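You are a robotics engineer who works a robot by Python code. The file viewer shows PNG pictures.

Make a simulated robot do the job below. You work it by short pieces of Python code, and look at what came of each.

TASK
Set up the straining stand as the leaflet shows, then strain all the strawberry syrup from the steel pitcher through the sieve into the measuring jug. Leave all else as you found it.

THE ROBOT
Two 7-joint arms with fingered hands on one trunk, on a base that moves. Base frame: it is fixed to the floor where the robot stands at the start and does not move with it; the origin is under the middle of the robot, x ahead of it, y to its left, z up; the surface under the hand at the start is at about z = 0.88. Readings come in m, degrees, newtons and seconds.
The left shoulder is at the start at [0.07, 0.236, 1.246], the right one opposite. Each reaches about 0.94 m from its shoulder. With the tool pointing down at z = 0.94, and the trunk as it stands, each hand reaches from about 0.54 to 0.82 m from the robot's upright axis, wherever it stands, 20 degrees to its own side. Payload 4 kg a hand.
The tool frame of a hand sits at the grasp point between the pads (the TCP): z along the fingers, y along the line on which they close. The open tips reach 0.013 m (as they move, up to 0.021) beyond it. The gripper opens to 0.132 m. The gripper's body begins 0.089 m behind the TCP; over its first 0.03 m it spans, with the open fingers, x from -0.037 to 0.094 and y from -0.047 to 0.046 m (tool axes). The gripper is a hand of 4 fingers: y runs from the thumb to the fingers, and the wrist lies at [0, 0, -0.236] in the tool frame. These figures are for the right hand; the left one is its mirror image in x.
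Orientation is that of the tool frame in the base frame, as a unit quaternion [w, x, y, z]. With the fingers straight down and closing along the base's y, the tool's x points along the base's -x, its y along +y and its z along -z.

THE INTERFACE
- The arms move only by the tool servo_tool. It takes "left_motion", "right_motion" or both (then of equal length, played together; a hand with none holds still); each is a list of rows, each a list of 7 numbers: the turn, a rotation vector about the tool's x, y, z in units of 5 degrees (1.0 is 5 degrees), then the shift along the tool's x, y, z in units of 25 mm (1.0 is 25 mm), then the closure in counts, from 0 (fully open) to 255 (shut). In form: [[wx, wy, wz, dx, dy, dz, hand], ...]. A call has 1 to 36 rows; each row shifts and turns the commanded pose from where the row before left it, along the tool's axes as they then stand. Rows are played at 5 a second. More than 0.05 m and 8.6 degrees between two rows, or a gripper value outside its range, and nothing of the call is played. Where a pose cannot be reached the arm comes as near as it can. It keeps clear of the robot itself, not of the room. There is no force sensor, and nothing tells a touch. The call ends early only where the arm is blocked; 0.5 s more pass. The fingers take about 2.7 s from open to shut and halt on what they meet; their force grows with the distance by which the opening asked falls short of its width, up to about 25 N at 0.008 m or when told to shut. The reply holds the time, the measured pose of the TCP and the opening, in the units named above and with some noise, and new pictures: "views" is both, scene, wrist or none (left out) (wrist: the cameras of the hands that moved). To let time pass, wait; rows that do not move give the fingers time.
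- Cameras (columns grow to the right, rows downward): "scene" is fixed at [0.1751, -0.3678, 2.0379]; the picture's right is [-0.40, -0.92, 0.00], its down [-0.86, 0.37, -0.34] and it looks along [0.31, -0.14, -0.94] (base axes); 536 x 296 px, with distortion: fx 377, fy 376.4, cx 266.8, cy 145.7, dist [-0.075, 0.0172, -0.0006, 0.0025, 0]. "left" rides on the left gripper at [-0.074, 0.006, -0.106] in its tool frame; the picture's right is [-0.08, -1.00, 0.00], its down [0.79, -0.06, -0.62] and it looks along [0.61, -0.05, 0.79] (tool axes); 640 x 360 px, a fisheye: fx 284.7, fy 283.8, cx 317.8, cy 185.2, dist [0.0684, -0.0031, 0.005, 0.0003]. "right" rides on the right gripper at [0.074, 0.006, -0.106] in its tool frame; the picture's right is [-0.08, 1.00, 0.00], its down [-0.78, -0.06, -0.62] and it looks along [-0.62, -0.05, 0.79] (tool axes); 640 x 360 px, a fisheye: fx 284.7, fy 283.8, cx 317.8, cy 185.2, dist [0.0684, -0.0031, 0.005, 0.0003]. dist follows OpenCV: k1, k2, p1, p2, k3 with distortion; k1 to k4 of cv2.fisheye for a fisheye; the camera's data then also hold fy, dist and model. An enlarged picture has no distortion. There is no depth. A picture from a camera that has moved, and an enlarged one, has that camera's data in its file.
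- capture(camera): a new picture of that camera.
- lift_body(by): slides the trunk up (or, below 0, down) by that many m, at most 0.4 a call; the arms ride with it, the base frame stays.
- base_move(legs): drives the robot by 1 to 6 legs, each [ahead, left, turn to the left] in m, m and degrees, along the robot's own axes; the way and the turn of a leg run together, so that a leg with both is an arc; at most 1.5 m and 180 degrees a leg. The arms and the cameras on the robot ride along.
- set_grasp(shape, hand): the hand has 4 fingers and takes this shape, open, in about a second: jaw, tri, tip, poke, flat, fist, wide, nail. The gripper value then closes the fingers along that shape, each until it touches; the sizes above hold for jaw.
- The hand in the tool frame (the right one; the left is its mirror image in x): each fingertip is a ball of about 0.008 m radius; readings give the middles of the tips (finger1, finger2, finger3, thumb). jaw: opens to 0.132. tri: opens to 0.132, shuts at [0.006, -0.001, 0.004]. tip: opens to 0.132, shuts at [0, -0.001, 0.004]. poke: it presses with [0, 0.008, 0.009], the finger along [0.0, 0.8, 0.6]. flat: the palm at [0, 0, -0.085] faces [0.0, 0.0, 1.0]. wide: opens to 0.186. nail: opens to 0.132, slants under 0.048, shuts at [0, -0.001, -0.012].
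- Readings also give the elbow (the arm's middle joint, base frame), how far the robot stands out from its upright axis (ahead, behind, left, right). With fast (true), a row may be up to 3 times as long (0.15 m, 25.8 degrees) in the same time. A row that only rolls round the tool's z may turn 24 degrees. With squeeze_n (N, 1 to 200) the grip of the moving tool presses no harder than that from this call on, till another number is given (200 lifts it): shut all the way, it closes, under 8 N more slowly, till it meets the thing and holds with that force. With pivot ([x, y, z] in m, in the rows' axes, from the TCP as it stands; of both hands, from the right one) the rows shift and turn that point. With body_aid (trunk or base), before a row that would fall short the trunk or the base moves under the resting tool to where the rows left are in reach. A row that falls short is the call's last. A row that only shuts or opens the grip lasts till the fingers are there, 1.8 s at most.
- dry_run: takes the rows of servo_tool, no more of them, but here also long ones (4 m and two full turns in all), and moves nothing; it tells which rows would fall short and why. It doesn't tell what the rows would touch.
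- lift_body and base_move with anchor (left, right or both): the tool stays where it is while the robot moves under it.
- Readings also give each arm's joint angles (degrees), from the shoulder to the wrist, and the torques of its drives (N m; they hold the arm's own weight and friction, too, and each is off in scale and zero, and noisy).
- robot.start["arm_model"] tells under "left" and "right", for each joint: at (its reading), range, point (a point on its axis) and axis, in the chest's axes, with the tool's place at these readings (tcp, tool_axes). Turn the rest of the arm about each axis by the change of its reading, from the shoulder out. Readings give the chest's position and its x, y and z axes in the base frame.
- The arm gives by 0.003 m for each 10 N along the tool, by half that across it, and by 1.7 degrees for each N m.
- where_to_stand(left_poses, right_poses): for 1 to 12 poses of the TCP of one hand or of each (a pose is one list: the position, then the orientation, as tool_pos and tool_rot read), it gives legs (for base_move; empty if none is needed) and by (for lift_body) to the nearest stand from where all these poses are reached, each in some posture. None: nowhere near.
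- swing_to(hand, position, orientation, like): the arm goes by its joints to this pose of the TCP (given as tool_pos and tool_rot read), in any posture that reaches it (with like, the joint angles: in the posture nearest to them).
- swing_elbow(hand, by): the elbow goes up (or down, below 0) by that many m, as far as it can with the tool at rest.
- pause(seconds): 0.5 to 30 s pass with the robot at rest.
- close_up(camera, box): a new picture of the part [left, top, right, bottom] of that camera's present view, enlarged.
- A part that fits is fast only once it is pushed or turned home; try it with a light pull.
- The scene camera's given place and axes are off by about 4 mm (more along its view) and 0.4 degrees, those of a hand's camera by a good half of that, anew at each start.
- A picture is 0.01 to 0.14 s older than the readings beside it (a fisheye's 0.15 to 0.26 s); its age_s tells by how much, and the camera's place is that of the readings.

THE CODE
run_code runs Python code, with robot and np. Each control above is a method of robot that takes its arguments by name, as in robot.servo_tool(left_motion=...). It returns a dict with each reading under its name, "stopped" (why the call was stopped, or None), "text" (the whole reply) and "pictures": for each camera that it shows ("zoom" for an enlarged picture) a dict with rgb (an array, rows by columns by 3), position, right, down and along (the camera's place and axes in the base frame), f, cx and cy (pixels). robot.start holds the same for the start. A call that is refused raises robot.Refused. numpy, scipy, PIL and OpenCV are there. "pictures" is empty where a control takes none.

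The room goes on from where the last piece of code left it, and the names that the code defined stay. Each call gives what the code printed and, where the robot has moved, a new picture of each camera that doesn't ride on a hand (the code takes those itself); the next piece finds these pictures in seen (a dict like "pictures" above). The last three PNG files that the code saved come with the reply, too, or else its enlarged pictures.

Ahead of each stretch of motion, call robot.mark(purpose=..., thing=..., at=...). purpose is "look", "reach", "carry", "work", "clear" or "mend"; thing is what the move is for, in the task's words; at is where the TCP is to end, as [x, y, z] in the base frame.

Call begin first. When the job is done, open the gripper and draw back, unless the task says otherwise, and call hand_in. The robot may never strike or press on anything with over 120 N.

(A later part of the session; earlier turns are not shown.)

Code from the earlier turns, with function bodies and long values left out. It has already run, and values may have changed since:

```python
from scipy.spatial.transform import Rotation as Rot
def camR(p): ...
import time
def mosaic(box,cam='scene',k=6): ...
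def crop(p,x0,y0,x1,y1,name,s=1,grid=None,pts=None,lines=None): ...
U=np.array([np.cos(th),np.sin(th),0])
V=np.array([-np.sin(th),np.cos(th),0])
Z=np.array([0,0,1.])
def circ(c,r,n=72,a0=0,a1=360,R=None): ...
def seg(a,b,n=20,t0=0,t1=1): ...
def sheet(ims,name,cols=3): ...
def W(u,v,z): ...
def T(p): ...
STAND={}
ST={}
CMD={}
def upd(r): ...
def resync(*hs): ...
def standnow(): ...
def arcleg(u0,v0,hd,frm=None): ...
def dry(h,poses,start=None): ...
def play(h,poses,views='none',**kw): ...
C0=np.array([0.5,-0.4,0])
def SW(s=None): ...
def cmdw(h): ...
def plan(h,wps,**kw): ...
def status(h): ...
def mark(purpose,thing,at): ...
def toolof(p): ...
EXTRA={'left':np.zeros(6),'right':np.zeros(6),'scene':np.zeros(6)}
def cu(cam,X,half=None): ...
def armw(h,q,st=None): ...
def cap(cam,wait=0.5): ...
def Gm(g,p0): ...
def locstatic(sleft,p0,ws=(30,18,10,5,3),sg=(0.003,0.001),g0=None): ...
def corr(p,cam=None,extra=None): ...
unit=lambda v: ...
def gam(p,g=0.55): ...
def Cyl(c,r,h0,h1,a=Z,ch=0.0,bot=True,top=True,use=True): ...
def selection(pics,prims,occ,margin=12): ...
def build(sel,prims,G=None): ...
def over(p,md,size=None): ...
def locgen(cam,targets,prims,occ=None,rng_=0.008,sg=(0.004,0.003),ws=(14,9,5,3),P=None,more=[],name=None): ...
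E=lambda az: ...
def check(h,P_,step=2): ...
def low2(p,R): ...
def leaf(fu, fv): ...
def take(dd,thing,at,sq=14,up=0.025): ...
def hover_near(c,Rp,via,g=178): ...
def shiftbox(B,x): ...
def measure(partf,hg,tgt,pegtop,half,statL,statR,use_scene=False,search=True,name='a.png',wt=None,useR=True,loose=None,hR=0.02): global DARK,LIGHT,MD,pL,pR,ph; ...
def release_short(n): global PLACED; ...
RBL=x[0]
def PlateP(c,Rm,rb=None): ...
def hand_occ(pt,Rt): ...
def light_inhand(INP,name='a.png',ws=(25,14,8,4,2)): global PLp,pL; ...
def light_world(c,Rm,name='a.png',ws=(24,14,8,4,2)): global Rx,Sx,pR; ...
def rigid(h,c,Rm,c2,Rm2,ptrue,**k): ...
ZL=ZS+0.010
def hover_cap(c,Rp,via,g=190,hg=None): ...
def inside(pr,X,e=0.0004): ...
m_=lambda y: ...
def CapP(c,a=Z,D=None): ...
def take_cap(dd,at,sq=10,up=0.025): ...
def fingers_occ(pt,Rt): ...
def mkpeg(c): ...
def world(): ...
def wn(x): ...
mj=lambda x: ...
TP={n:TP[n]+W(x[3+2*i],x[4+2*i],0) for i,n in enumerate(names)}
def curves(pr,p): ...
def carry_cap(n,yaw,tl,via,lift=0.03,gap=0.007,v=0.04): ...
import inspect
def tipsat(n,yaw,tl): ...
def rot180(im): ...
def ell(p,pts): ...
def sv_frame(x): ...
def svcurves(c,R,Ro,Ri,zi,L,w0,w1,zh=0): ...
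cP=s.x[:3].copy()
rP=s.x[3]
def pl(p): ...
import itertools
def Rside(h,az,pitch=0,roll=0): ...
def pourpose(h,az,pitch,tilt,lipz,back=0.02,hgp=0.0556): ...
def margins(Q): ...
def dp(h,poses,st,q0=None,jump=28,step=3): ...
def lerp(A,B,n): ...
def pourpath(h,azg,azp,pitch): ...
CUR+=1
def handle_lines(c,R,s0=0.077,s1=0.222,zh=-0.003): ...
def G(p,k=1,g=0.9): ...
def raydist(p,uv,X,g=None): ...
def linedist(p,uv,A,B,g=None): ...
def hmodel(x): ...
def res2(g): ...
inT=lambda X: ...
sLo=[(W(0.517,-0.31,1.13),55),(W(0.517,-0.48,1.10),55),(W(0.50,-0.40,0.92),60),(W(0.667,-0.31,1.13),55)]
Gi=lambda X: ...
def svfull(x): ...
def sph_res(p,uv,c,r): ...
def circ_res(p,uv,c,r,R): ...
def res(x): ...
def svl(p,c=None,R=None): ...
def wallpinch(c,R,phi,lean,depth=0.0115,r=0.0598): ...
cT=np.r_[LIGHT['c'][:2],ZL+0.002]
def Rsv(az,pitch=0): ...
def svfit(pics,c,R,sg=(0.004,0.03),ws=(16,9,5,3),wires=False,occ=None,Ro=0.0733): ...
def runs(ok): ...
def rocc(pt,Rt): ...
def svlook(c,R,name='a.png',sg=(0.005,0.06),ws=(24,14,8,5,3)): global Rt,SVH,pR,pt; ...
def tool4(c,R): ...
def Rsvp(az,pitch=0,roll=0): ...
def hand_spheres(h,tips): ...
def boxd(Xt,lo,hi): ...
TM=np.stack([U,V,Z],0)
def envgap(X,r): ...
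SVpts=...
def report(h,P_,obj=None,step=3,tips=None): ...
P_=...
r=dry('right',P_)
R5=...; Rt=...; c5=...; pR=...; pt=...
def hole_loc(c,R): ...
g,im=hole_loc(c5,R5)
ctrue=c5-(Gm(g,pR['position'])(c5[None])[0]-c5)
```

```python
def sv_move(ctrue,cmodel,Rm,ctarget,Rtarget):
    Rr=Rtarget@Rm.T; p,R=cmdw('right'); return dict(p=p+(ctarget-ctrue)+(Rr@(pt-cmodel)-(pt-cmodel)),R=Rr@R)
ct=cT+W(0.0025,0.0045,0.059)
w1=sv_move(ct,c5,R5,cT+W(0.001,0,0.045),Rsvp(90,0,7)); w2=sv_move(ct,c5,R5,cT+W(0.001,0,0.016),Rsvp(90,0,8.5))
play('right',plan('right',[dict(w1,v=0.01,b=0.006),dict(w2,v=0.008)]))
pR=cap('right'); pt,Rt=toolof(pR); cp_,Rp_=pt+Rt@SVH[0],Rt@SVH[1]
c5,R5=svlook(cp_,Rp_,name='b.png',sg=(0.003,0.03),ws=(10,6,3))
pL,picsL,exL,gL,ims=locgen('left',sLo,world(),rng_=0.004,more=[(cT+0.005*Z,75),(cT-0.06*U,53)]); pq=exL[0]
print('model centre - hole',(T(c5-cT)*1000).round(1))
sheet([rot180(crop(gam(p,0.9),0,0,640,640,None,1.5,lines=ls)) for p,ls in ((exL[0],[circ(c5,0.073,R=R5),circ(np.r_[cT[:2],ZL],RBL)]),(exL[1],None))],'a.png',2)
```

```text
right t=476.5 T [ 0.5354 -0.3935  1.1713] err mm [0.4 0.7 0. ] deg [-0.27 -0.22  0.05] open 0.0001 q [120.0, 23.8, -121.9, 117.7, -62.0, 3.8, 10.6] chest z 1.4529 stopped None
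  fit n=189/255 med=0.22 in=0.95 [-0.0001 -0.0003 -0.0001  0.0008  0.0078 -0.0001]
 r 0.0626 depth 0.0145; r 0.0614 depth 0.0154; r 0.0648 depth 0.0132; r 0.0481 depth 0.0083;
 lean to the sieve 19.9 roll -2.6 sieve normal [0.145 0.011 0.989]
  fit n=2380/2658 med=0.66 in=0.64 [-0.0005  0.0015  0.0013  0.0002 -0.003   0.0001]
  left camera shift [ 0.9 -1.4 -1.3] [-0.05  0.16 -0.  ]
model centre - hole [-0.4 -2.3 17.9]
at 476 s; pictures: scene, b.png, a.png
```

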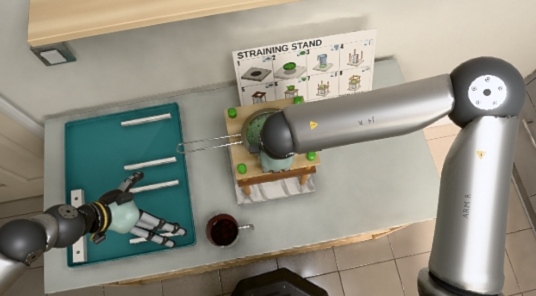

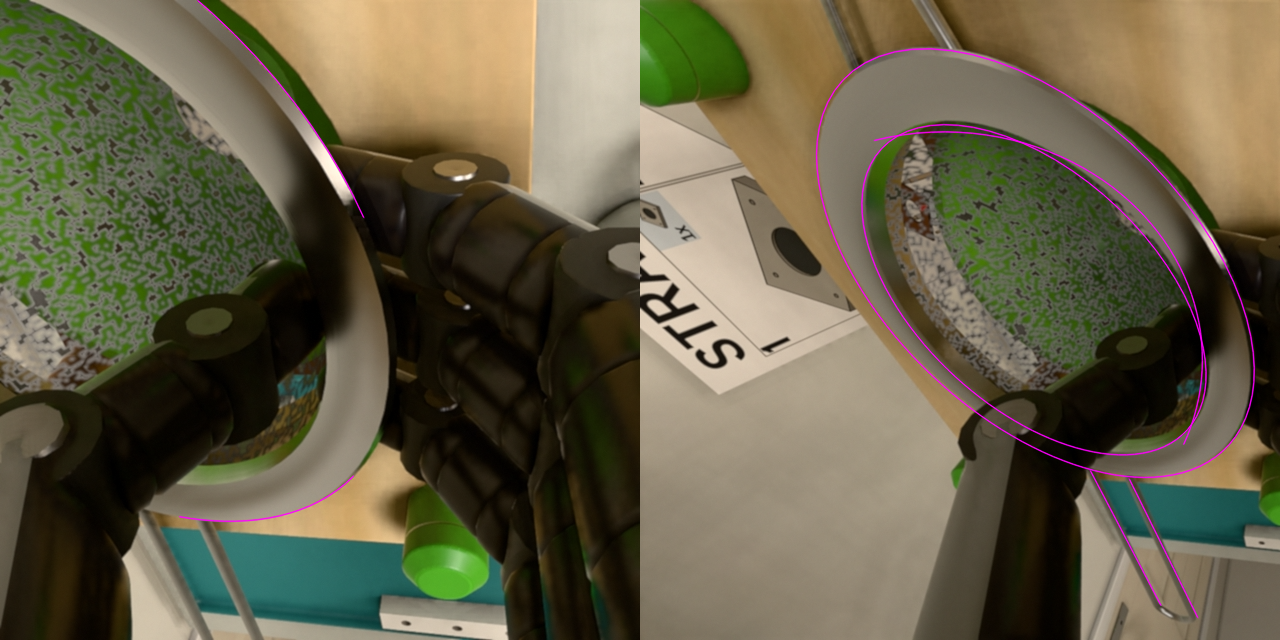

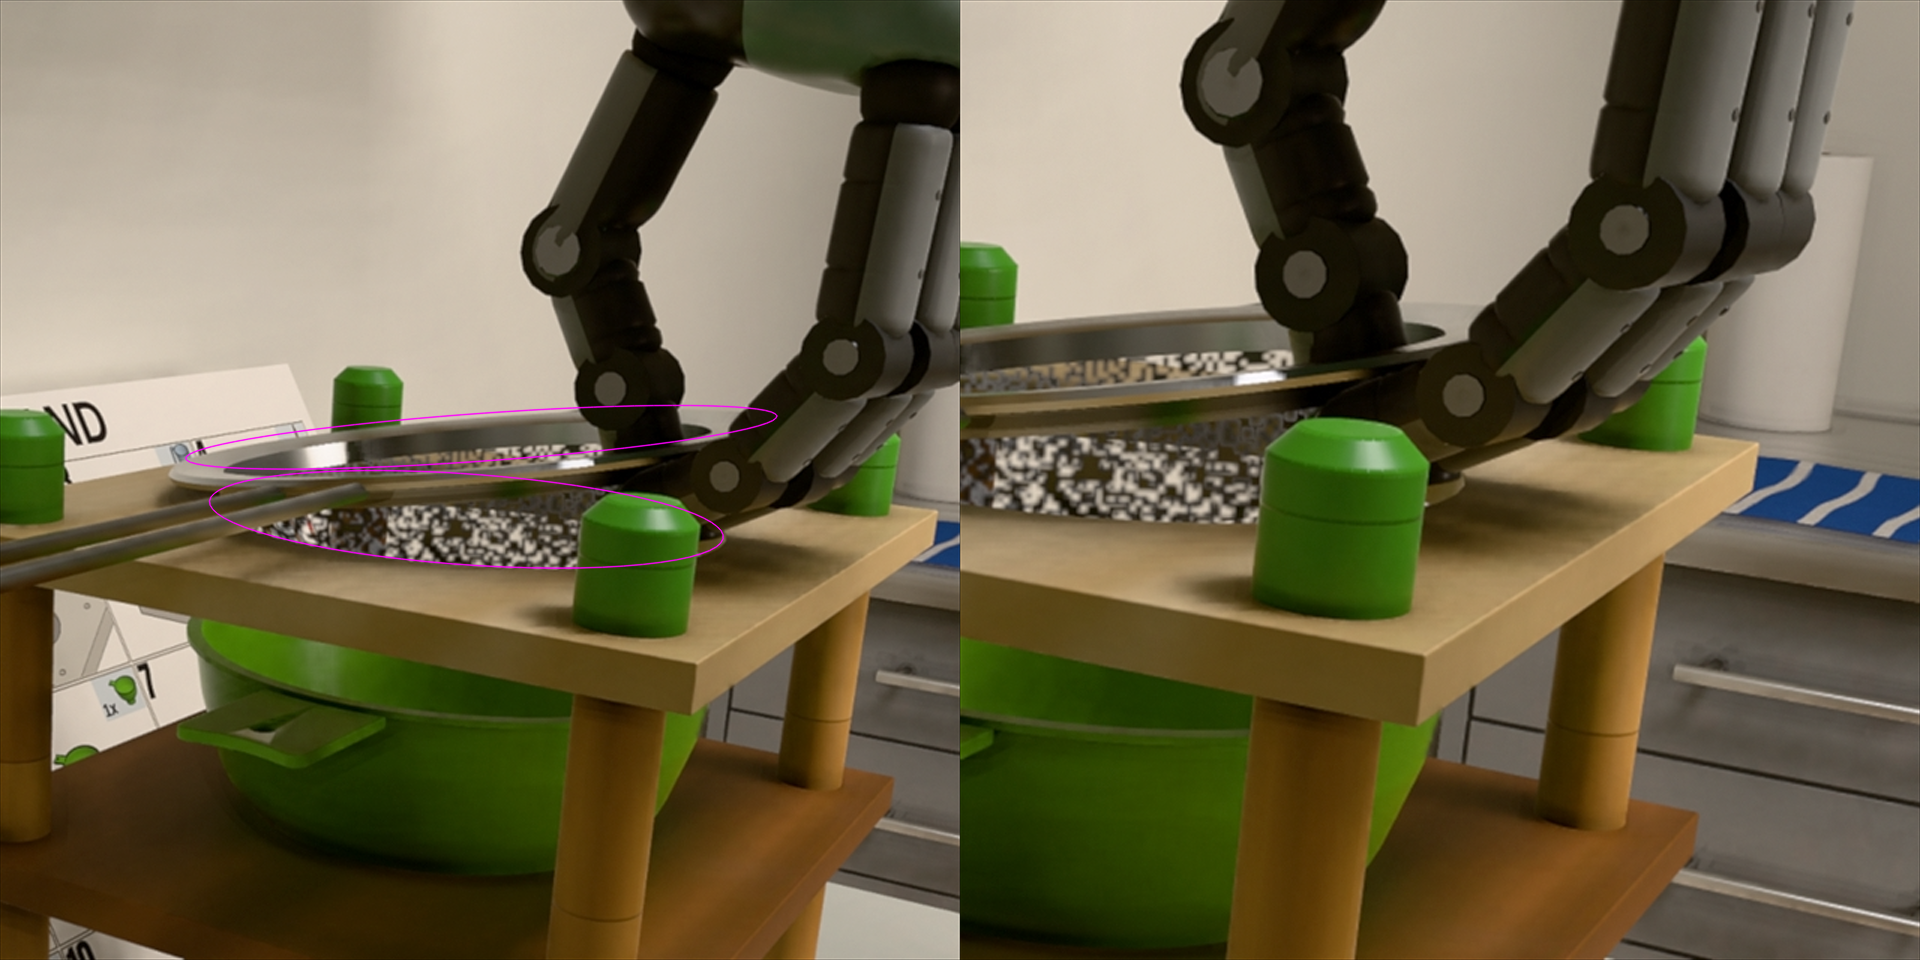

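```python
tq=np.array(ST['right_joint torques'])
play('right',plan('right',[dict(d=W(-0.0017,0,-0.0038),v=0.003)])); print((np.array(ST['right_joint torques'])-tq).round(1))
pL,picsL,exL,gL,ims=locgen('left',sLo,world(),rng_=0.004,more=[(cT+0.005*Z,75),(cT-0.06*U,53)])
sheet([rot180(crop(gam(p,0.9),0,0,640,640,None,1.5,lines=ls)) for p,ls in ((exL[0],[circ(np.r_[cT[:2],ZL],RBL)]),(exL[1],None))],'a.png',2)
```

```text
right t=477.2 T [ 0.5348 -0.3931  1.1681] err mm [1.5 1.1 0.6] deg [-0.27 -0.22  0.05] open 0.0001 q [119.6, 23.7, -122.0, 117.8, -61.9, 3.3, 10.7] chest z 1.4529 stopped None
[ 0.7  0.2  0.3  0.  -0.2  0.   0.1]
  fit n=2388/2657 med=0.66 in=0.67 [-0.0003  0.0011  0.0015  0.001  -0.0027 -0.0003]
  left camera shift [ 0.5 -1.  -1.5] [-0.09  0.14  0.02]
at 477 s; pictures: scene, a.png
```

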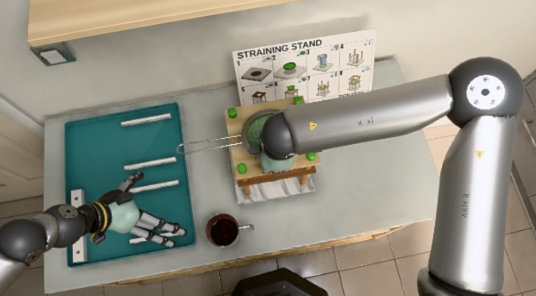

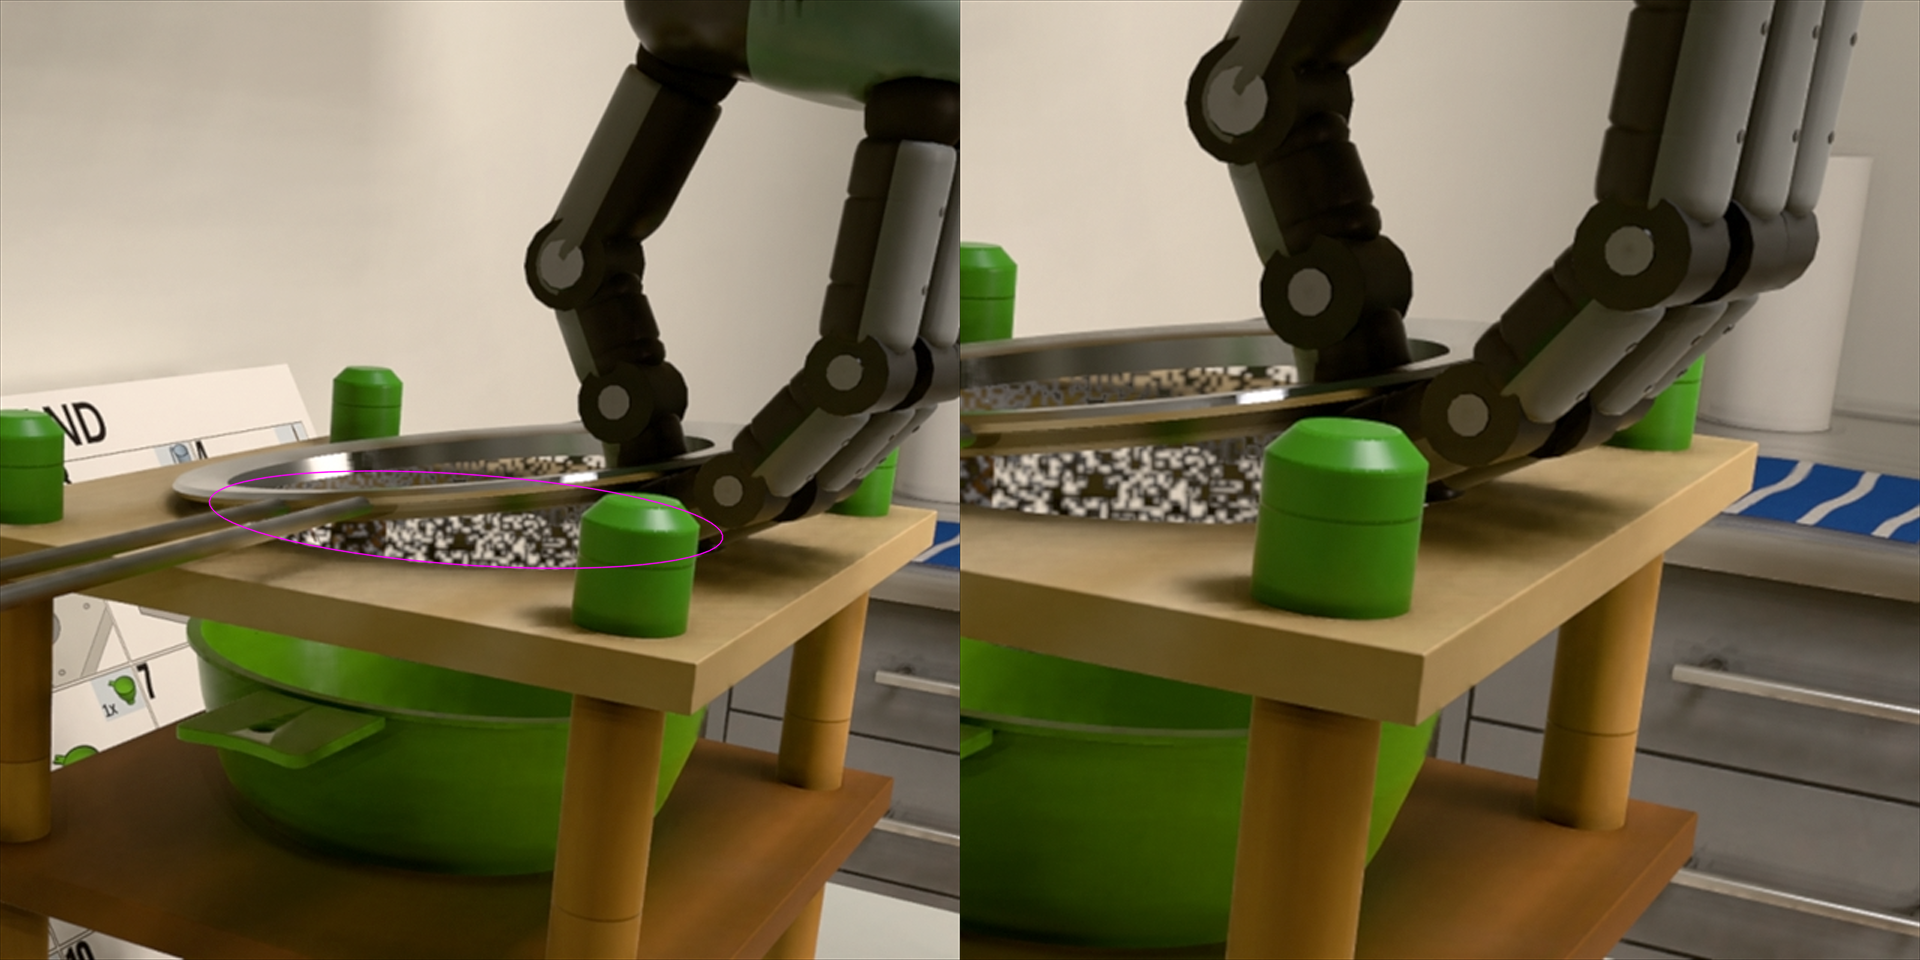

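```python
p,R=CMD['right']; mark('clear','sieve',cmdw('right')[0]+0.007*Z)
gs=[255,243,232,222,212,202,192,182,172,160,148]
play('right',[(p+(0.0012+0.0055*(255-g)/107)*Z,R,g) for g in gs]); print(ST['right_fingertips'])
time.sleep(0.8)
pL,picsL,exL,gL,ims=locgen('left',sLo,world(),rng_=0.004,more=[(cT+0.005*Z,75),(cT-0.06*U,53)])
pR=cap('right')
sheet([rot180(crop(gam(exL[0],0.9),0,0,640,640,None,1.5,lines=[circ(cT+0.001*Z,0.073)])),crop(gam(pR,0.9),0,0,640,360,None,1.5)],'a.png',2)
```

```text
right t=482.5 T [ 0.5341 -0.394   1.177 ] err mm [0.8 0.3 2.8] deg [-0.27 -0.05 -0.02] open 0.0559 q [120.4, 24.0, -121.5, 117.9, -62.4, 4.3, 10.6] chest z 1.4529 stopped None
[[0.0227, 0.0391, 0.0047], [0.0003, 0.0356, 0.0053], [-0.0232, 0.0362, 0.0049], [0.0, -0.0375, 0.0045]]
  fit n=2177/2657 med=0.74 in=0.61 [-0.0008  0.0016  0.0012  0.0006 -0.0051 -0.0014]
  left camera shift [ 1.1 -1.4 -1.2] [-0.1   0.28  0.08]
at 482 s; pictures: scene, a.png
```

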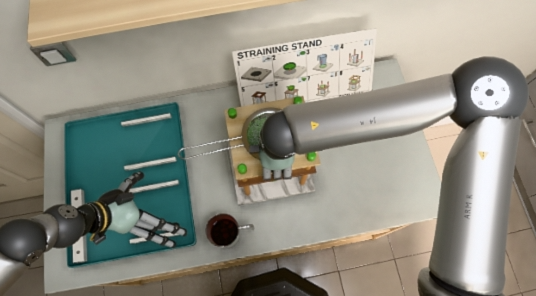

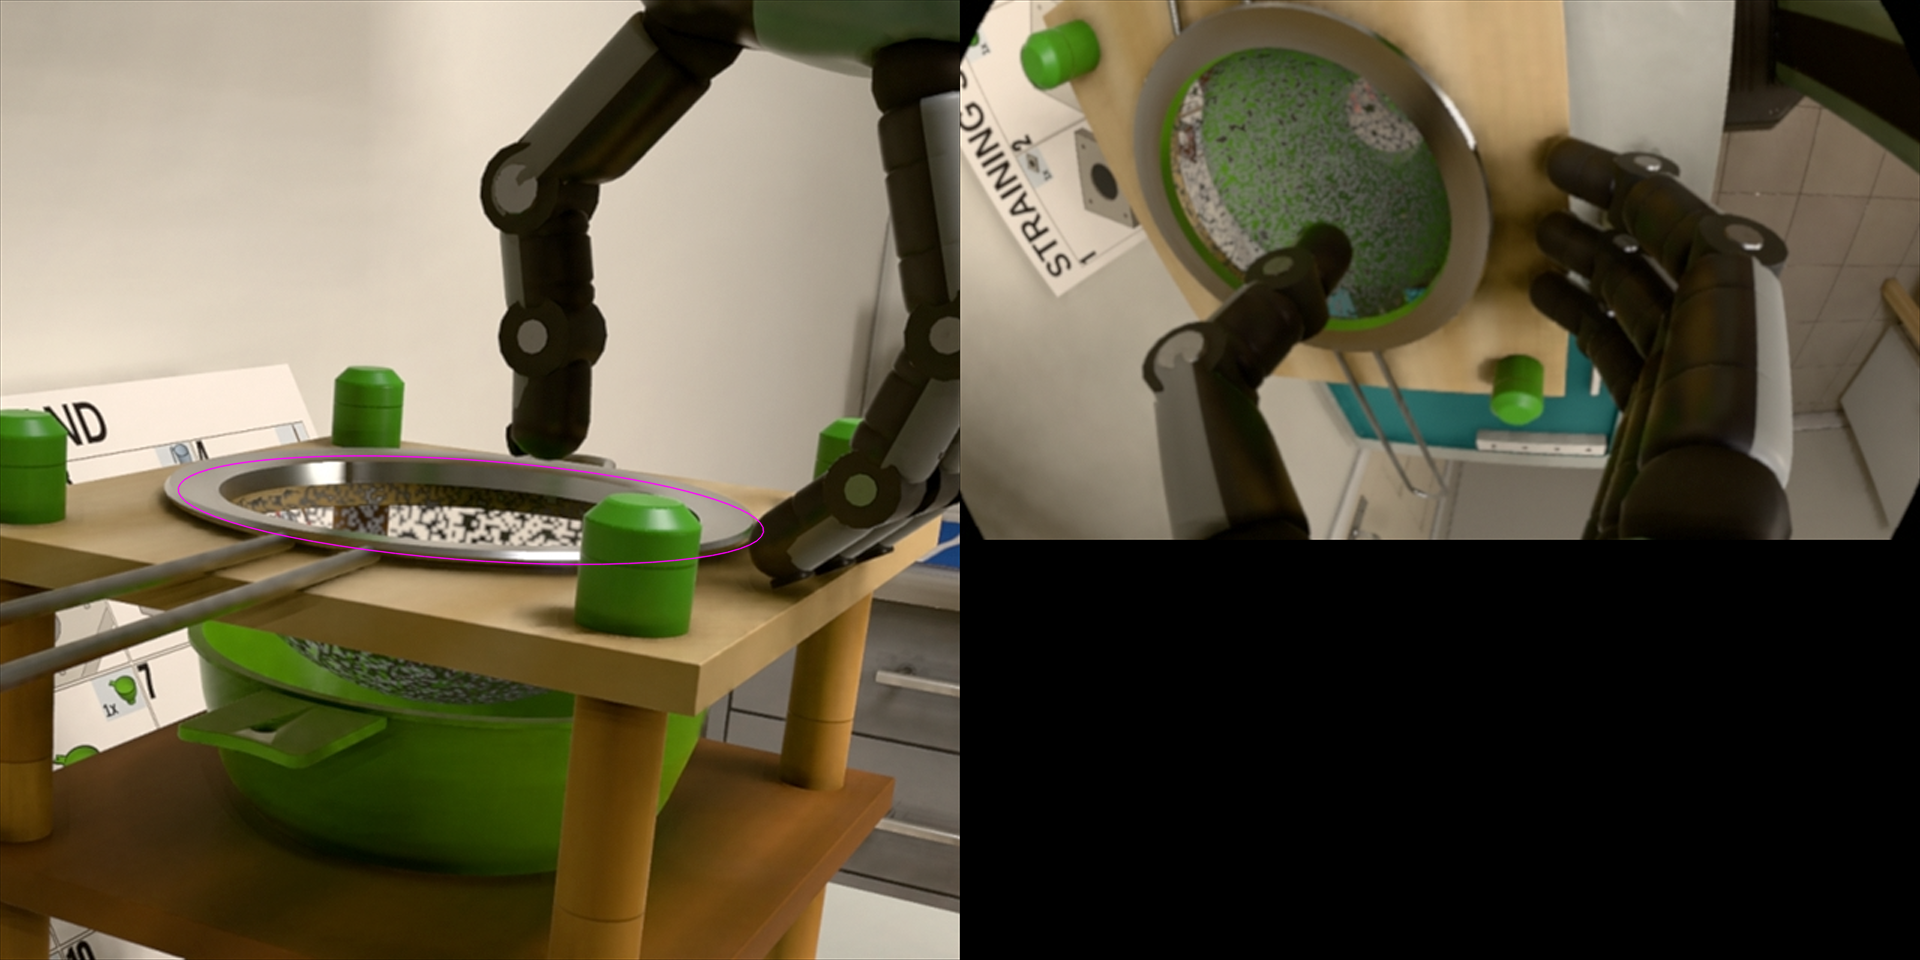

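```python
mark('clear','sieve',cmdw('right')[0]+W(-0.05,0,0.07))
play('right',plan('right',[dict(d=0.03*Z-0.002*U,v=0.012,b=0.012),dict(d=W(-0.05,0,0.035),v=0.025)]))
pR=cap('right'); pL,picsL,exL,gL,ims=locgen('left',sLo,world(),rng_=0.004,more=[(cT+0.005*Z,75)])
def floorgrid(u0=-0.9,u1=0.3,v0=-1.0,v1=0.8):
    return [seg(W(u,v0,0),W(u,v1,0),40) for u in (-0.6,-0.3,0)]+[seg(W(u0,v,0),W(u1,v,0),40) for v in (-0.6,-0.3,0,0.3)]
def vis(p,Ls):
    out=[]
    for L in Ls:
        d=L-p['position']; ok=(d@p['along'])/np.linalg.norm(d,axis=1)>0.2
        out+=[L[a:b] for a,b in runs(ok) if b-a>1]
    return out
sheet([crop(gam(pR,0.7),0,0,640,360,None,1.5,lines=vis(pR,floorgrid())),crop(gam(pL,0.7),0,0,640,360,None,1.5,lines=vis(pL,floorgrid()))],'a.png',2)
sheet(ims,'b.png',4)
print(robot.start['text'][:1500])
```

```text
right t=484.3 T [ 0.484  -0.3951  1.2406] err mm [ 2.7 -0.8  1.4] deg [-0.02  0.03 -0.09] open 0.0549 q [129.1, 26.8, -115.0, 128.0, -66.6, 12.0, 18.7] chest z 1.4527 stopped None
  fit n=2307/2656 med=0.66 in=0.64 [ 0.0003  0.0016  0.0011  0.0007 -0.0033 -0.0008]
  left camera shift [ 0.  -1.6 -1.1] [-0.08  0.17  0.05]
time: 0.0
left_tool_pos: [0.4785, -0.082, 1.1008]
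left_tool_rot: [-0.002, 0.0, 1.0, 0.001]
left_opening: 0.1318
left_shape: jaw
left_fingertips: [[-0.0228, 0.0746, 0.0054], [-0.0002, 0.0738, 0.005], [0.0231, 0.0739, 0.0051], [0.0002, -0.0756, 0.0039]]
left_joint angles: [129.0, -3.1, -109.6, 87.8, -69.4, 39.6, -88.5]
left_joint torques: [23.08, 5.22, 5.46, -3.52, 0.12, -0.15, -0.08]
left_elbow: [0.3472, 0.1882, 1.4535]
right_tool_pos: [0.241, -0.7495, 1.1392]
right_tool_rot: [-0.001, 0.001, 1.0, 0.001]
right_opening: 0.1317
right_shape: jaw
right_fingertips: [[0.0233, 0.0746, 0.0048], [0.0007, 0.0746, 0.0052], [-0.0228, 0.0742, 0.0053], [0.0002, -0.075, 0.004]]
right_joint angles: [8.7, 133.9, -43.5, 78.2, -69.3, 48.4, -23.3]
right_joint torques: [5.4, 19.95, 5.76, -6.85, -0.07, -0.1, -0.2]
right_elbow: [0.0594, -0.4991, 1.4736]
trunk travel left (down, up): [-0.725, 0.215]
robot x, y, heading: [-0.0023, -0.0011, -0.0]
stands out: [0.579, 0.288, 0.294, 0.836]
chest position: [0.0025, -0.0033, 1.2448]
chest axes: [[1.0, 0.0, -0.0024], [0.0, 1.0, 0.0026], [0.0024, -0.0026, 1.0]]
at 484 s; pictures: scene, a.png, b.png
```

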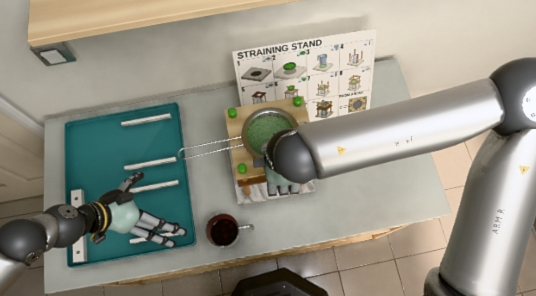

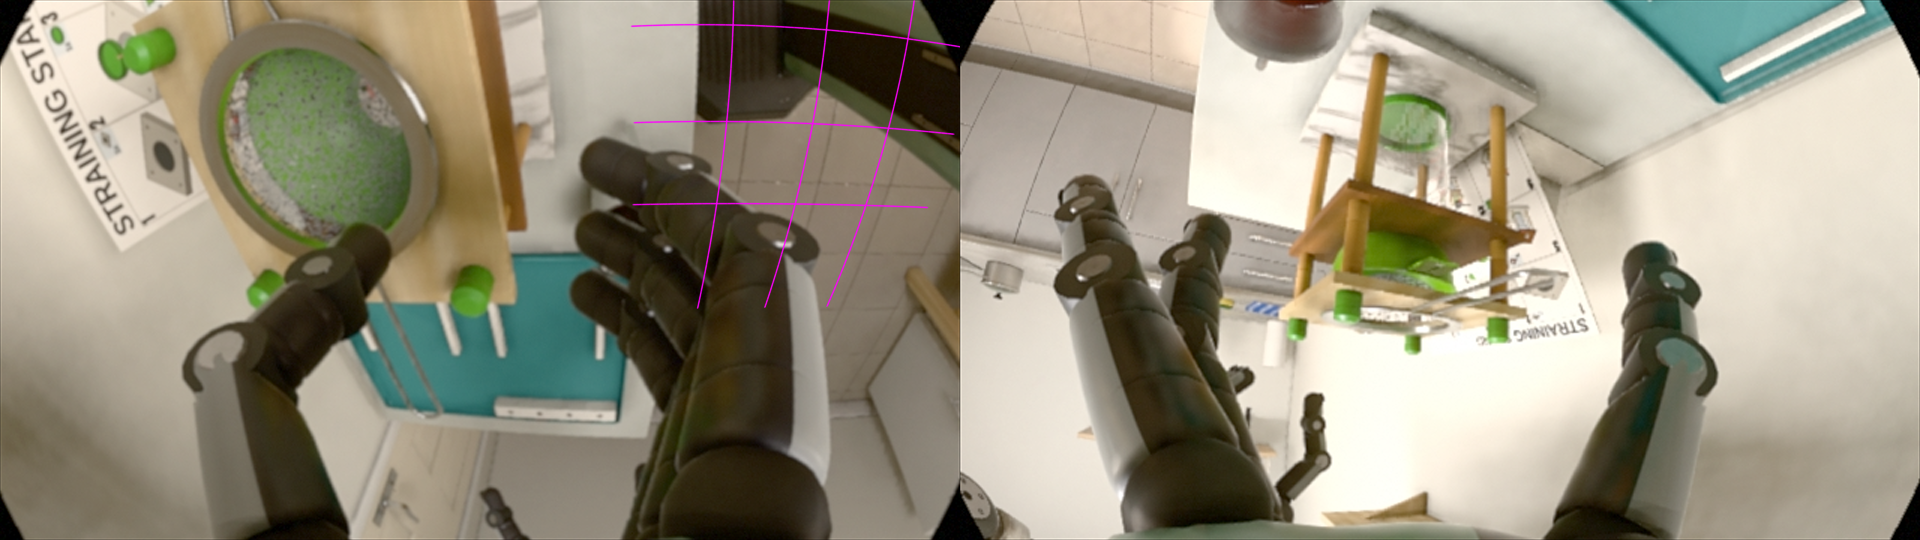

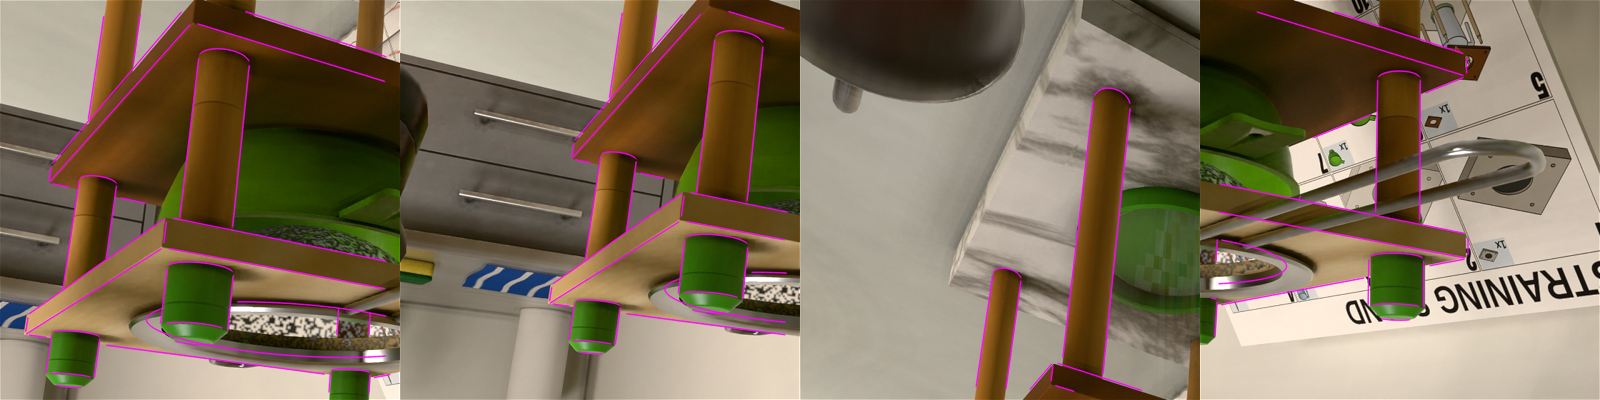

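```python
gpP=W(0.407,-0.2254,0.937)
out=[]
for pitch in (4,10):
  for u0,v0,hd,cz in itertools.product((-0.12,-0.17,-0.22,-0.27),(-0.3,-0.22,-0.14,-0.06),(0,-10,-20,-30),(1.45,1.35)):
    s_=np.array([u0,v0,hd,cz]); b,pa=dp('right',pourpath('right',0,0,pitch),s_,step=4); out.append((b,pitch,s_,pa))
for pitch in (4,10):
  for cz in (1.45,1.35):
    for b,pi,s_,pa in sorted([o for o in out if o[1]==pitch and o[2][3]==cz],key=lambda o:-o[0])[:5]: print(round(b,1),pi,s_,pa[1].round(0),pa[-1].round(0))
```

```text
31.2 4 [-0.27 -0.06  0.    1.45] [ 16.  15. -54.  60.  46.   2. 128.] [ 54.  44. -67.  71.  24. -19.  20.]
30.5 4 [ -0.27  -0.06 -10.     1.45] [ 28.   7. -75.  46.  49.  -3. 140.] [ 65.  29. -83.  58.  24. -17.  28.]
29.9 4 [-0.27 -0.14  0.    1.45] [ 22.   6. -67.  50.  54.  -4. 132.] [ 66.  40. -90.  73.  32. -32.  28.]
29.9 4 [ -0.22  -0.06 -10.     1.45] [ 18.  12. -66.  61.  47.   0. 128.] [ 66.  38. -88.  73.  28. -24.  28.]
28.8 4 [ -0.17  -0.06 -20.     1.45] [ 19.   9. -77.  62.  48.  -0. 128.] [ 69.  30. -94.  75.  29. -25.  28.]
31.8 4 [ -0.27  -0.14 -10.     1.35] [ 29.   8. -76.  69.  51. -19. 124.] [ 83.  28. -97.  70.  18. -35.  40.]
31.4 4 [ -0.27  -0.06 -20.     1.35] [ 37.   9. -85.  65.  44. -18. 136.] [  88.   15. -110.   51.   16.  -22.   56.]
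31.2 4 [ -0.27  -0.06 -10.     1.35] [ 25.  17. -67.  76.  43. -14. 124.] [ 81.  34. -94.  68.  16. -26.  40.]
29.8 4 [ -0.22  -0.06 -20.     1.35] [ 28.  14. -77.  77.  45. -15. 124.] [ 82.  26. -97.  70.  17. -27.  40.]
28.5 4 [-0.27 -0.14  0.    1.35] [ 16.  13. -55.  80.  48. -13. 112.] [ 72.  45. -82.  82.  20. -37.  28.]
35.0 10 [ -0.27  -0.06 -10.     1.45] [ 27.  12. -73.  56.  42. -11. 136.] [ 67.  25. -91.  53.  33. -22.  32.]
33.5 10 [-0.27 -0.14  0.    1.45] [ 21.  10. -65.  60.  49. -13. 128.] [  71.   36. -103.   69.   42.  -39.   32.]
31.5 10 [ -0.22  -0.06 -20.     1.45] [ 31.   8. -89.  57.  46. -14. 140.] [  74.   17. -106.   56.   35.  -27.   40.]
30.3 10 [ -0.22  -0.14 -10.     1.45] [ 25.   7. -82.  60.  53. -17. 132.] [  74.   27. -109.   71.   43.  -41.   32.]
29.2 10 [-0.27 -0.06  0.    1.45] [ 17.  19. -57.  67.  43.  -9. 128.] [ 56.  41. -73.  68.  34. -22.  20.]
34.9 10 [ -0.27  -0.14 -10.     1.35] [ 34.  12. -82.  74.  49. -30. 128.] [ 81.  25. -99.  67.  27. -39.  36.]
32.7 10 [ -0.27  -0.06 -20.     1.35] [ 39.  12. -84.  71.  38. -25. 136.] [  87.   12. -113.   49.   22.  -28.   56.]
30.2 10 [ -0.27  -0.06 -10.     1.35] [ 30.  21. -72.  81.  41. -25. 128.] [ 79.  32. -94.  65.  24. -30.  36.]
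30.0 10 [ -0.22  -0.14 -20.     1.35] [ 39.   7. -97.  75.  52. -34. 132.] [  87.   16. -109.   70.   26.  -43.   44.]
28.8 10 [ -0.22  -0.06 -20.     1.35] [ 33.  17. -83.  82.  43. -26. 128.] [  83.   23. -102.   68.   25.  -32.   40.]
at 484 s; pictures: none, as the robot has not moved
```

```python
PH=0.1156; PITpts=np.vstack([circ([0,0,z],r,24) for z,r in ((0,0.040),(0.02,0.041),(0.04,0.041),(0.06,0.041),(0.08,0.041),(0.1,0.042),(PH,0.0455))]+[seg([0,-0.045,0.1],[0,-0.08,0.092],4),seg([0,-0.08,0.092],[0,-0.086,0.028],6)])
TM3=np.stack([U,V,Z],1)   # pitcher frame at rest: x=u, y=v (handle to -y)
tipsP=[[0.023,0.047,0.005],[0,0.047,0.005],[-0.023,0.047,0.005],[0,-0.048,0.003]]
HC,Hr=hand_spheres('right',tipsP)
def grasp_rel(pitch,hg=0.057,deep=0.004):
    Rg=Rside('right',0,pitch); return TM3.T@(hg*Z+Rg[:,2]*(deep-0.0045)),TM3.T@Rg   # TCP in the pitcher's frame
def pit_pose(t,lipz,back,az=0,cen=None):
    Rm=Rot.from_rotvec(np.radians(az)*Z).as_matrix()@Rot.from_rotvec(-np.radians(t)*U).as_matrix()@TM3
    lip=np.r_[(cT if cen is None else cen)[:2],lipz]-back*E(az+90); return lip-Rm@np.array([0,0.0455,PH]),Rm
def topgap(X,r):
    Xt=X@TM.T; c=T(cT); rad=np.linalg.norm(Xt[:,:2]-c[:2],axis=1)
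    d=boxd(Xt,(0.497,-0.501,1.14),(0.688,-0.29,ZL+0.004)); inside=rad<0.058
    d=np.where(inside,np.hypot(0.058-rad,np.maximum(Xt[:,2]-ZL-0.004,0)),d)
    dc=np.min([np.sqrt(np.maximum(np.linalg.norm(Xt[:,:2]-T(q)[:2],axis=1)-0.011,0)**2+np.maximum(Xt[:,2]-1.178,0)**2) for q in TP.values()],0)
    return np.minimum(d,dc)-r
for pitch,az in ((5,0),(5,15),(5,-15),(10,0)):
    gr=grasp_rel(pitch); row=[]
    for t in (0,20,40,50,55,60,70,80,90,100,115,130,140):
        for lz in np.arange(1.165,1.34,0.002):
            o,Rm=pit_pose(t,lz,0.016,az); p,R=o+Rm@gr[0],Rm@gr[1]
            gh=topgap(p+HC@R.T,Hr); go=topgap(o+PITpts@Rm.T,0)
            if min(gh.min(),go.min())>0.010: break
        row.append('%d:%.3f%s'%(t,lz,'h%d'%gh.argmin() if gh.min()<go.min() else 'p'))
    print(pitch,az,' '.join(row))
print(len(HC))
```

```text
5 0 0:1.285p 20:1.275p 40:1.253p 50:1.239p 55:1.227h45 60:1.229h45 70:1.225h45 80:1.219h43 90:1.213h43 100:1.205h43 115:1.189h43 130:1.173h43 140:1.179h52
5 15 0:1.285p 20:1.283p 40:1.259p 50:1.239p 55:1.233h46 60:1.231h45 70:1.223h45 80:1.215h45 90:1.205h45 100:1.195h45 115:1.183h45 130:1.171h46 140:1.177h52
5 -15 0:1.285p 20:1.283p 40:1.259p 50:1.239p 55:1.229p 60:1.223h43 70:1.217h43 80:1.209h43 90:1.207h43 100:1.201h43 115:1.187h43 130:1.187h52 140:1.199h52
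10 0 0:1.285p 20:1.275p 40:1.253p 50:1.239p 55:1.225p 60:1.221h43 70:1.219h45 80:1.215h45 90:1.209h43 100:1.203h43 115:1.189h43 130:1.177h52 140:1.187h52
54
at 484 s; pictures: none, as the robot has not moved
```

```python
leg=arcleg(-0.23,-0.10,-10); print(leg)
mark('reach','steel pitcher',gpP)
r=upd(robot.base_move(legs=[leg])); resync(); CUR+=1; STAND[CUR]=STAND[CUR-1].copy()
for k in EXTRA: EXTRA[k]=np.zeros(6)
print(r['stopped']); status('left'); status('right'); print(standnow())
pR=cap('right'); pL=cap('left',0)
def wl_(p): return [circ(cT+0.001*Z,0.073),circ(cP,rP)]+[circ(q+0.024*Z,0.007,20) for q in TP.values()]
sheet([crop(gam(p,0.8),0,0,640,360,None,1.5,lines=vis(p,wl_(p))) for p in (pR,pL)],'a.png',2)
```

```text
[-0.2640402216316585, 0.21775038677229624, -15.2]
None
left t=486.4 T [ 0.2559 -0.001   1.1906] err mm [0. 0. 0.] deg [0. 0. 0.] open 0.1313 q [109.4, 71.8, -114.1, 129.3, -46.4, 7.2, -8.2] chest z 1.4519 stopped None
right t=486.4 T [ 0.1943 -0.2805  1.2414] err mm [0. 0. 0.] deg [0. 0. 0.] open 0.0549 q [128.9, 27.0, -115.3, 127.6, -66.4, 11.9, 18.1] chest z 1.4519 stopped None
[-0.2323 -0.102  -9.6     1.4519]
at 486 s; pictures: scene, a.png
```

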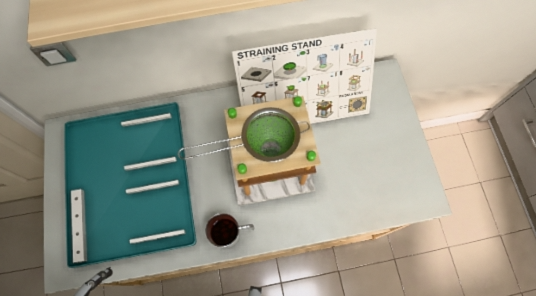

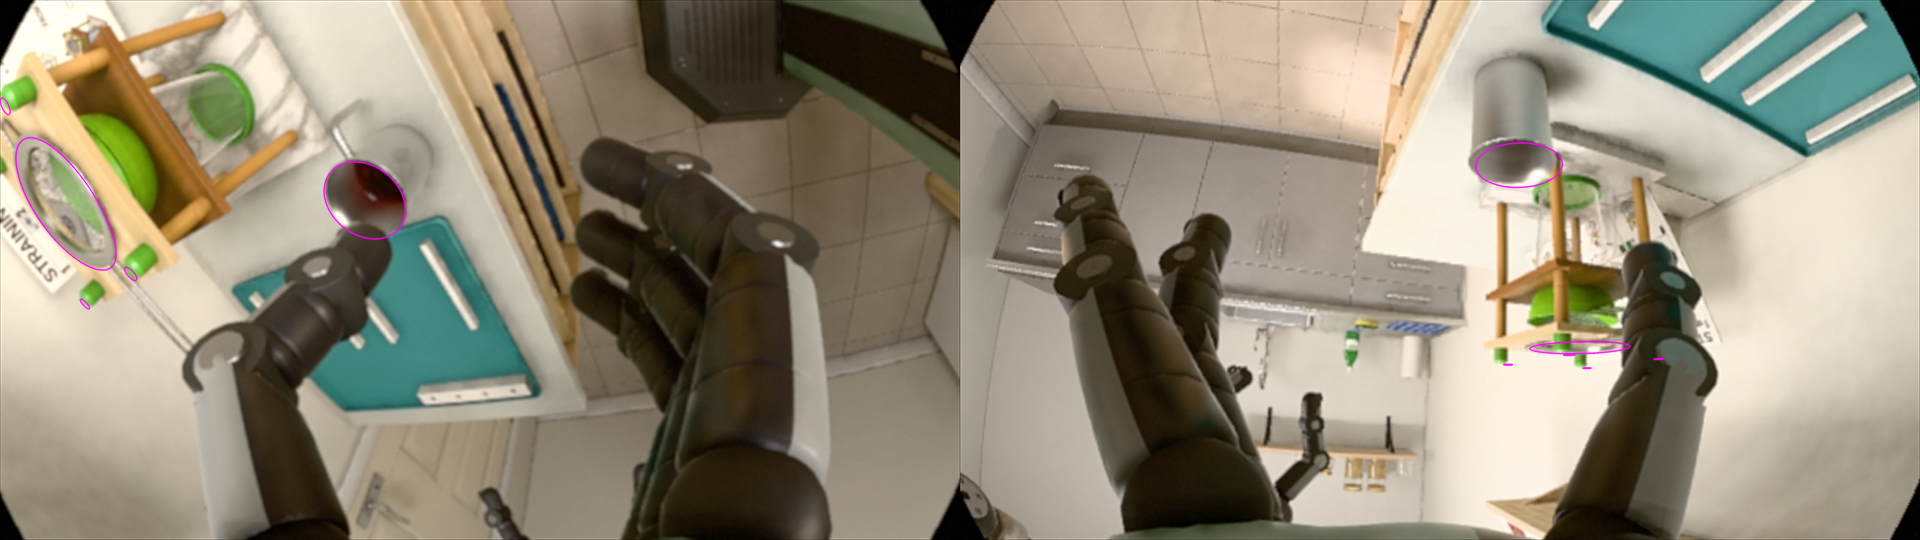

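```python
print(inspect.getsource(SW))
Mst=mosaic([170,85,330,212]); Mst['extra']=np.zeros(6); corr(Mst,'scene')
sheet([Mst['rgb']],'b.png')
tgs=[(W(0.517,-0.31,1.11),54),(W(0.517,-0.48,1.10),54),(W(0.50,-0.40,0.92),60)]
Wd=[w for w in world()]
res_={}
for h in ('left','right'):
    p0=cap(h,0); pos0=p0['position'].copy(); R0=camR(p0).copy()
    P,pics,ex,g,ims=locgen(h,tgs,Wd,rng_=0.014,sg=(0.01,0.008),P=p0); res_[h]=(pos0,g,ims)
    print(h,'apparent shift of the pitcher',(T(Gm(g,pos0)(gpP[None])[0]-gpP)*1000).round(1),'of the sieve',(T(Gm(g,pos0)(cT[None])[0]-cT)*1000).round(1))
sheet(res_['left'][2]+res_['right'][2],'a.png',3)
```

```text
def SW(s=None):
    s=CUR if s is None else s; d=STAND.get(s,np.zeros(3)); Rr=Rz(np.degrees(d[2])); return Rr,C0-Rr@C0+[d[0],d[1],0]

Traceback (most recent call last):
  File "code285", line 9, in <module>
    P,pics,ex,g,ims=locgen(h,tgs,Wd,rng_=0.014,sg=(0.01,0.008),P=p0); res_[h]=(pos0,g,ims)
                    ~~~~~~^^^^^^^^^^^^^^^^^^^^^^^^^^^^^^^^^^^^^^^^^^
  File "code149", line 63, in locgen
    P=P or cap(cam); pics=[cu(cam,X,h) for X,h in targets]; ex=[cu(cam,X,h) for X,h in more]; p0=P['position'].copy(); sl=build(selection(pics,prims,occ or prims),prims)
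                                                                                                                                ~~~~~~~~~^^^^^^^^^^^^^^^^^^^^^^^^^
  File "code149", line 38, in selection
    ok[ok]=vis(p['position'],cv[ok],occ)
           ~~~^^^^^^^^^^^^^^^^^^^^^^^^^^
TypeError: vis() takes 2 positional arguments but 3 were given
at 486 s; pictures: b.png
```

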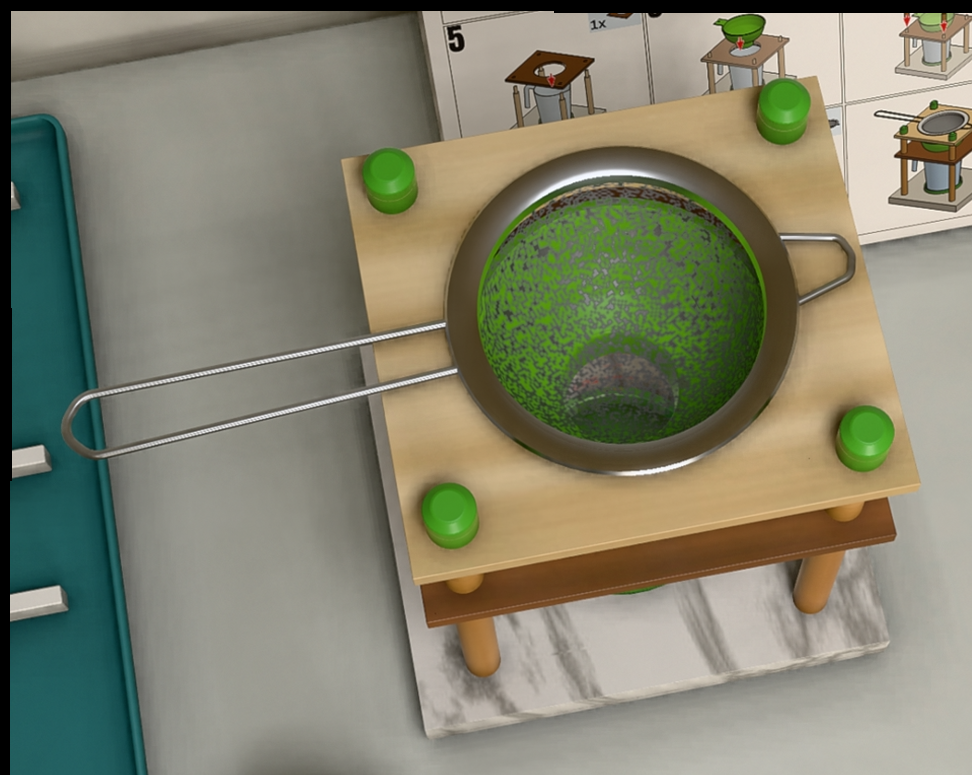

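```python
import linecache,re,ast
visfront=vis
defs={}
for k in sorted([k for k in linecache.cache if re.fullmatch(r'code\d+',k)],key=lambda k:int(k[4:])):
    src=''.join(linecache.cache[k][2])
    try: tr=ast.parse(src)
    except Exception: continue
    for n in tr.body:
        if isinstance(n,ast.FunctionDef): defs.setdefault(n.name,[]).append((int(k[4:]),ast.get_source_segment(src,n)))
print({n:[d[0] for d in v] for n,v in defs.items() if len(v)>1 and v[-1][0]>210 and v[0][0]<=210})
print([n for n in defs if not callable(globals().get(n))])
print([d[0] for d in defs['vis']])
```

```text
{'vis': [149, 281]}
[]
[149, 281]
at 486 s; pictures: none, as the robot has not moved
```

```python
exec(defs['vis'][0][1],globals())
res_={}
for h in ('left','right'):
    p0=cap(h,0); pos0=p0['position'].copy()
    P,pics,ex,g,ims=locgen(h,tgs,Wd,rng_=0.014,sg=(0.01,0.008),P=p0); res_[h]=(pos0,g,ims)
    print(h,'apparent shift of the pitcher',(T(Gm(g,pos0)(gpP[None])[0]-gpP)*1000).round(1),'of the sieve',(T(Gm(g,pos0)(cT[None])[0]-cT)*1000).round(1))
sheet(res_['left'][2]+res_['right'][2],'a.png',3); print(T(C0))
```

```text
fit n=2612/2914 med=0.55 in=0.72 [-0.0049  0.0056  0.0002  0.0017 -0.0043 -0.0098]
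  left camera shift [ 6.  -4.4 -0.2] [-0.15  0.22  0.56]
left apparent shift of the pitcher [-8.3  3.4  0. ] of the sieve [-10.8   1.    0.3]
  fit n=1239/1341 med=0.52 in=0.72 [-0.0037  0.0005 -0.0006  0.0002 -0.0001 -0.0049]
  right camera shift [3.7 0.2 0.6] [-0.01  0.    0.28]
right apparent shift of the pitcher [-3.1 -1.4 -0.6] of the sieve [-4.  -2.4 -0.6]
[ 0.5732 -0.2853  0.    ]
at 486 s; pictures: a.png
```

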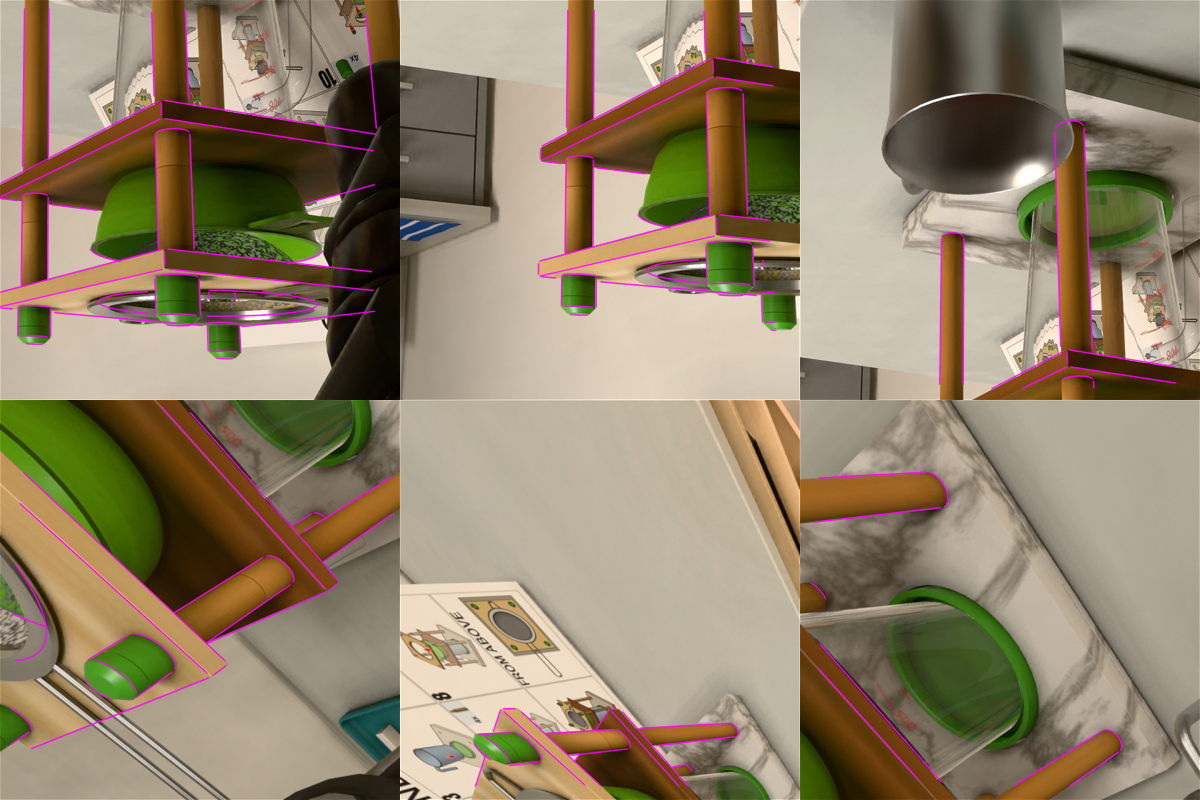

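```python
STAND[CUR]=STAND[CUR]+np.r_[W(0.005,0.001,0)[:2],0.005]
PITCH=8; gr=grasp_rel(PITCH); oP=W(0.4072,-0.2254,0.88); gpP,RgP=oP+TM3@gr[0],TM3@gr[1]; print(T(gpP))
st=standnow(); pre=gpP-0.105*RgP[:,2]+0.01*Z
b,pa=dp('right',[(pre,RgP),(gpP,RgP)],st); qpre=pa[0]; print(b,pa.round(0))
q0=np.array(ST['right_joint angles'])
for t in np.linspace(0,1,9):
    p,R,PP=armw('right',q0+(qpre-q0)*t,st); print(round(t,2),T(p).round(3),'z',T(R[:,2]).round(2),'x',T(R[:,0]).round(2),'elbow',T(PP[3]).round(2))
```

```text
[ 0.4067 -0.2254  0.9371]
32.725882295527434 [[  0.  14. -56.  86.  44.  -2. 107.]
 [ 25.  10. -79.  58.  51. -12. 134.]]
0.0 [ 0.189 -0.284  1.241] z [ 0.2  -0.04 -0.98] x [-0.34 -0.94 -0.03] elbow [ 0.03 -0.52  1.64]
0.12 [ 0.176 -0.149  1.2  ] z [ 0.06  0.33 -0.94] x [-0.47 -0.82 -0.32] elbow [ 0.07 -0.52  1.57]
0.25 [ 0.163 -0.031  1.204] z [-0.04  0.67 -0.74] x [-0.69 -0.56 -0.46] elbow [ 0.1  -0.51  1.48]
0.38 [0.173 0.052 1.238] z [-0.04  0.9  -0.43] x [-0.91 -0.22 -0.36] elbow [ 0.1 -0.5  1.4]
0.5 [0.218 0.086 1.272] z [ 0.1   0.99 -0.1 ] x [-0.99  0.1  -0.04] elbow [ 0.08 -0.49  1.31]
0.62 [0.286 0.066 1.272] z [0.37 0.92 0.14] x [-0.88  0.3   0.38] elbow [ 0.03 -0.47  1.23]
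0.75 [ 0.349 -0.002  1.216] z [0.69 0.7  0.21] x [-0.57  0.33  0.75] elbow [-0.03 -0.45  1.17]
0.88 [ 0.365 -0.106  1.104] z [0.92 0.37 0.1 ] x [-0.19  0.21  0.96] elbow [-0.11 -0.43  1.13]
1.0 [ 0.303 -0.225  0.962] z [ 0.99  0.   -0.14] x [ 0.14 -0.    0.99] elbow [-0.2  -0.41  1.11]
at 486 s; pictures: none, as the robot has not moved
```

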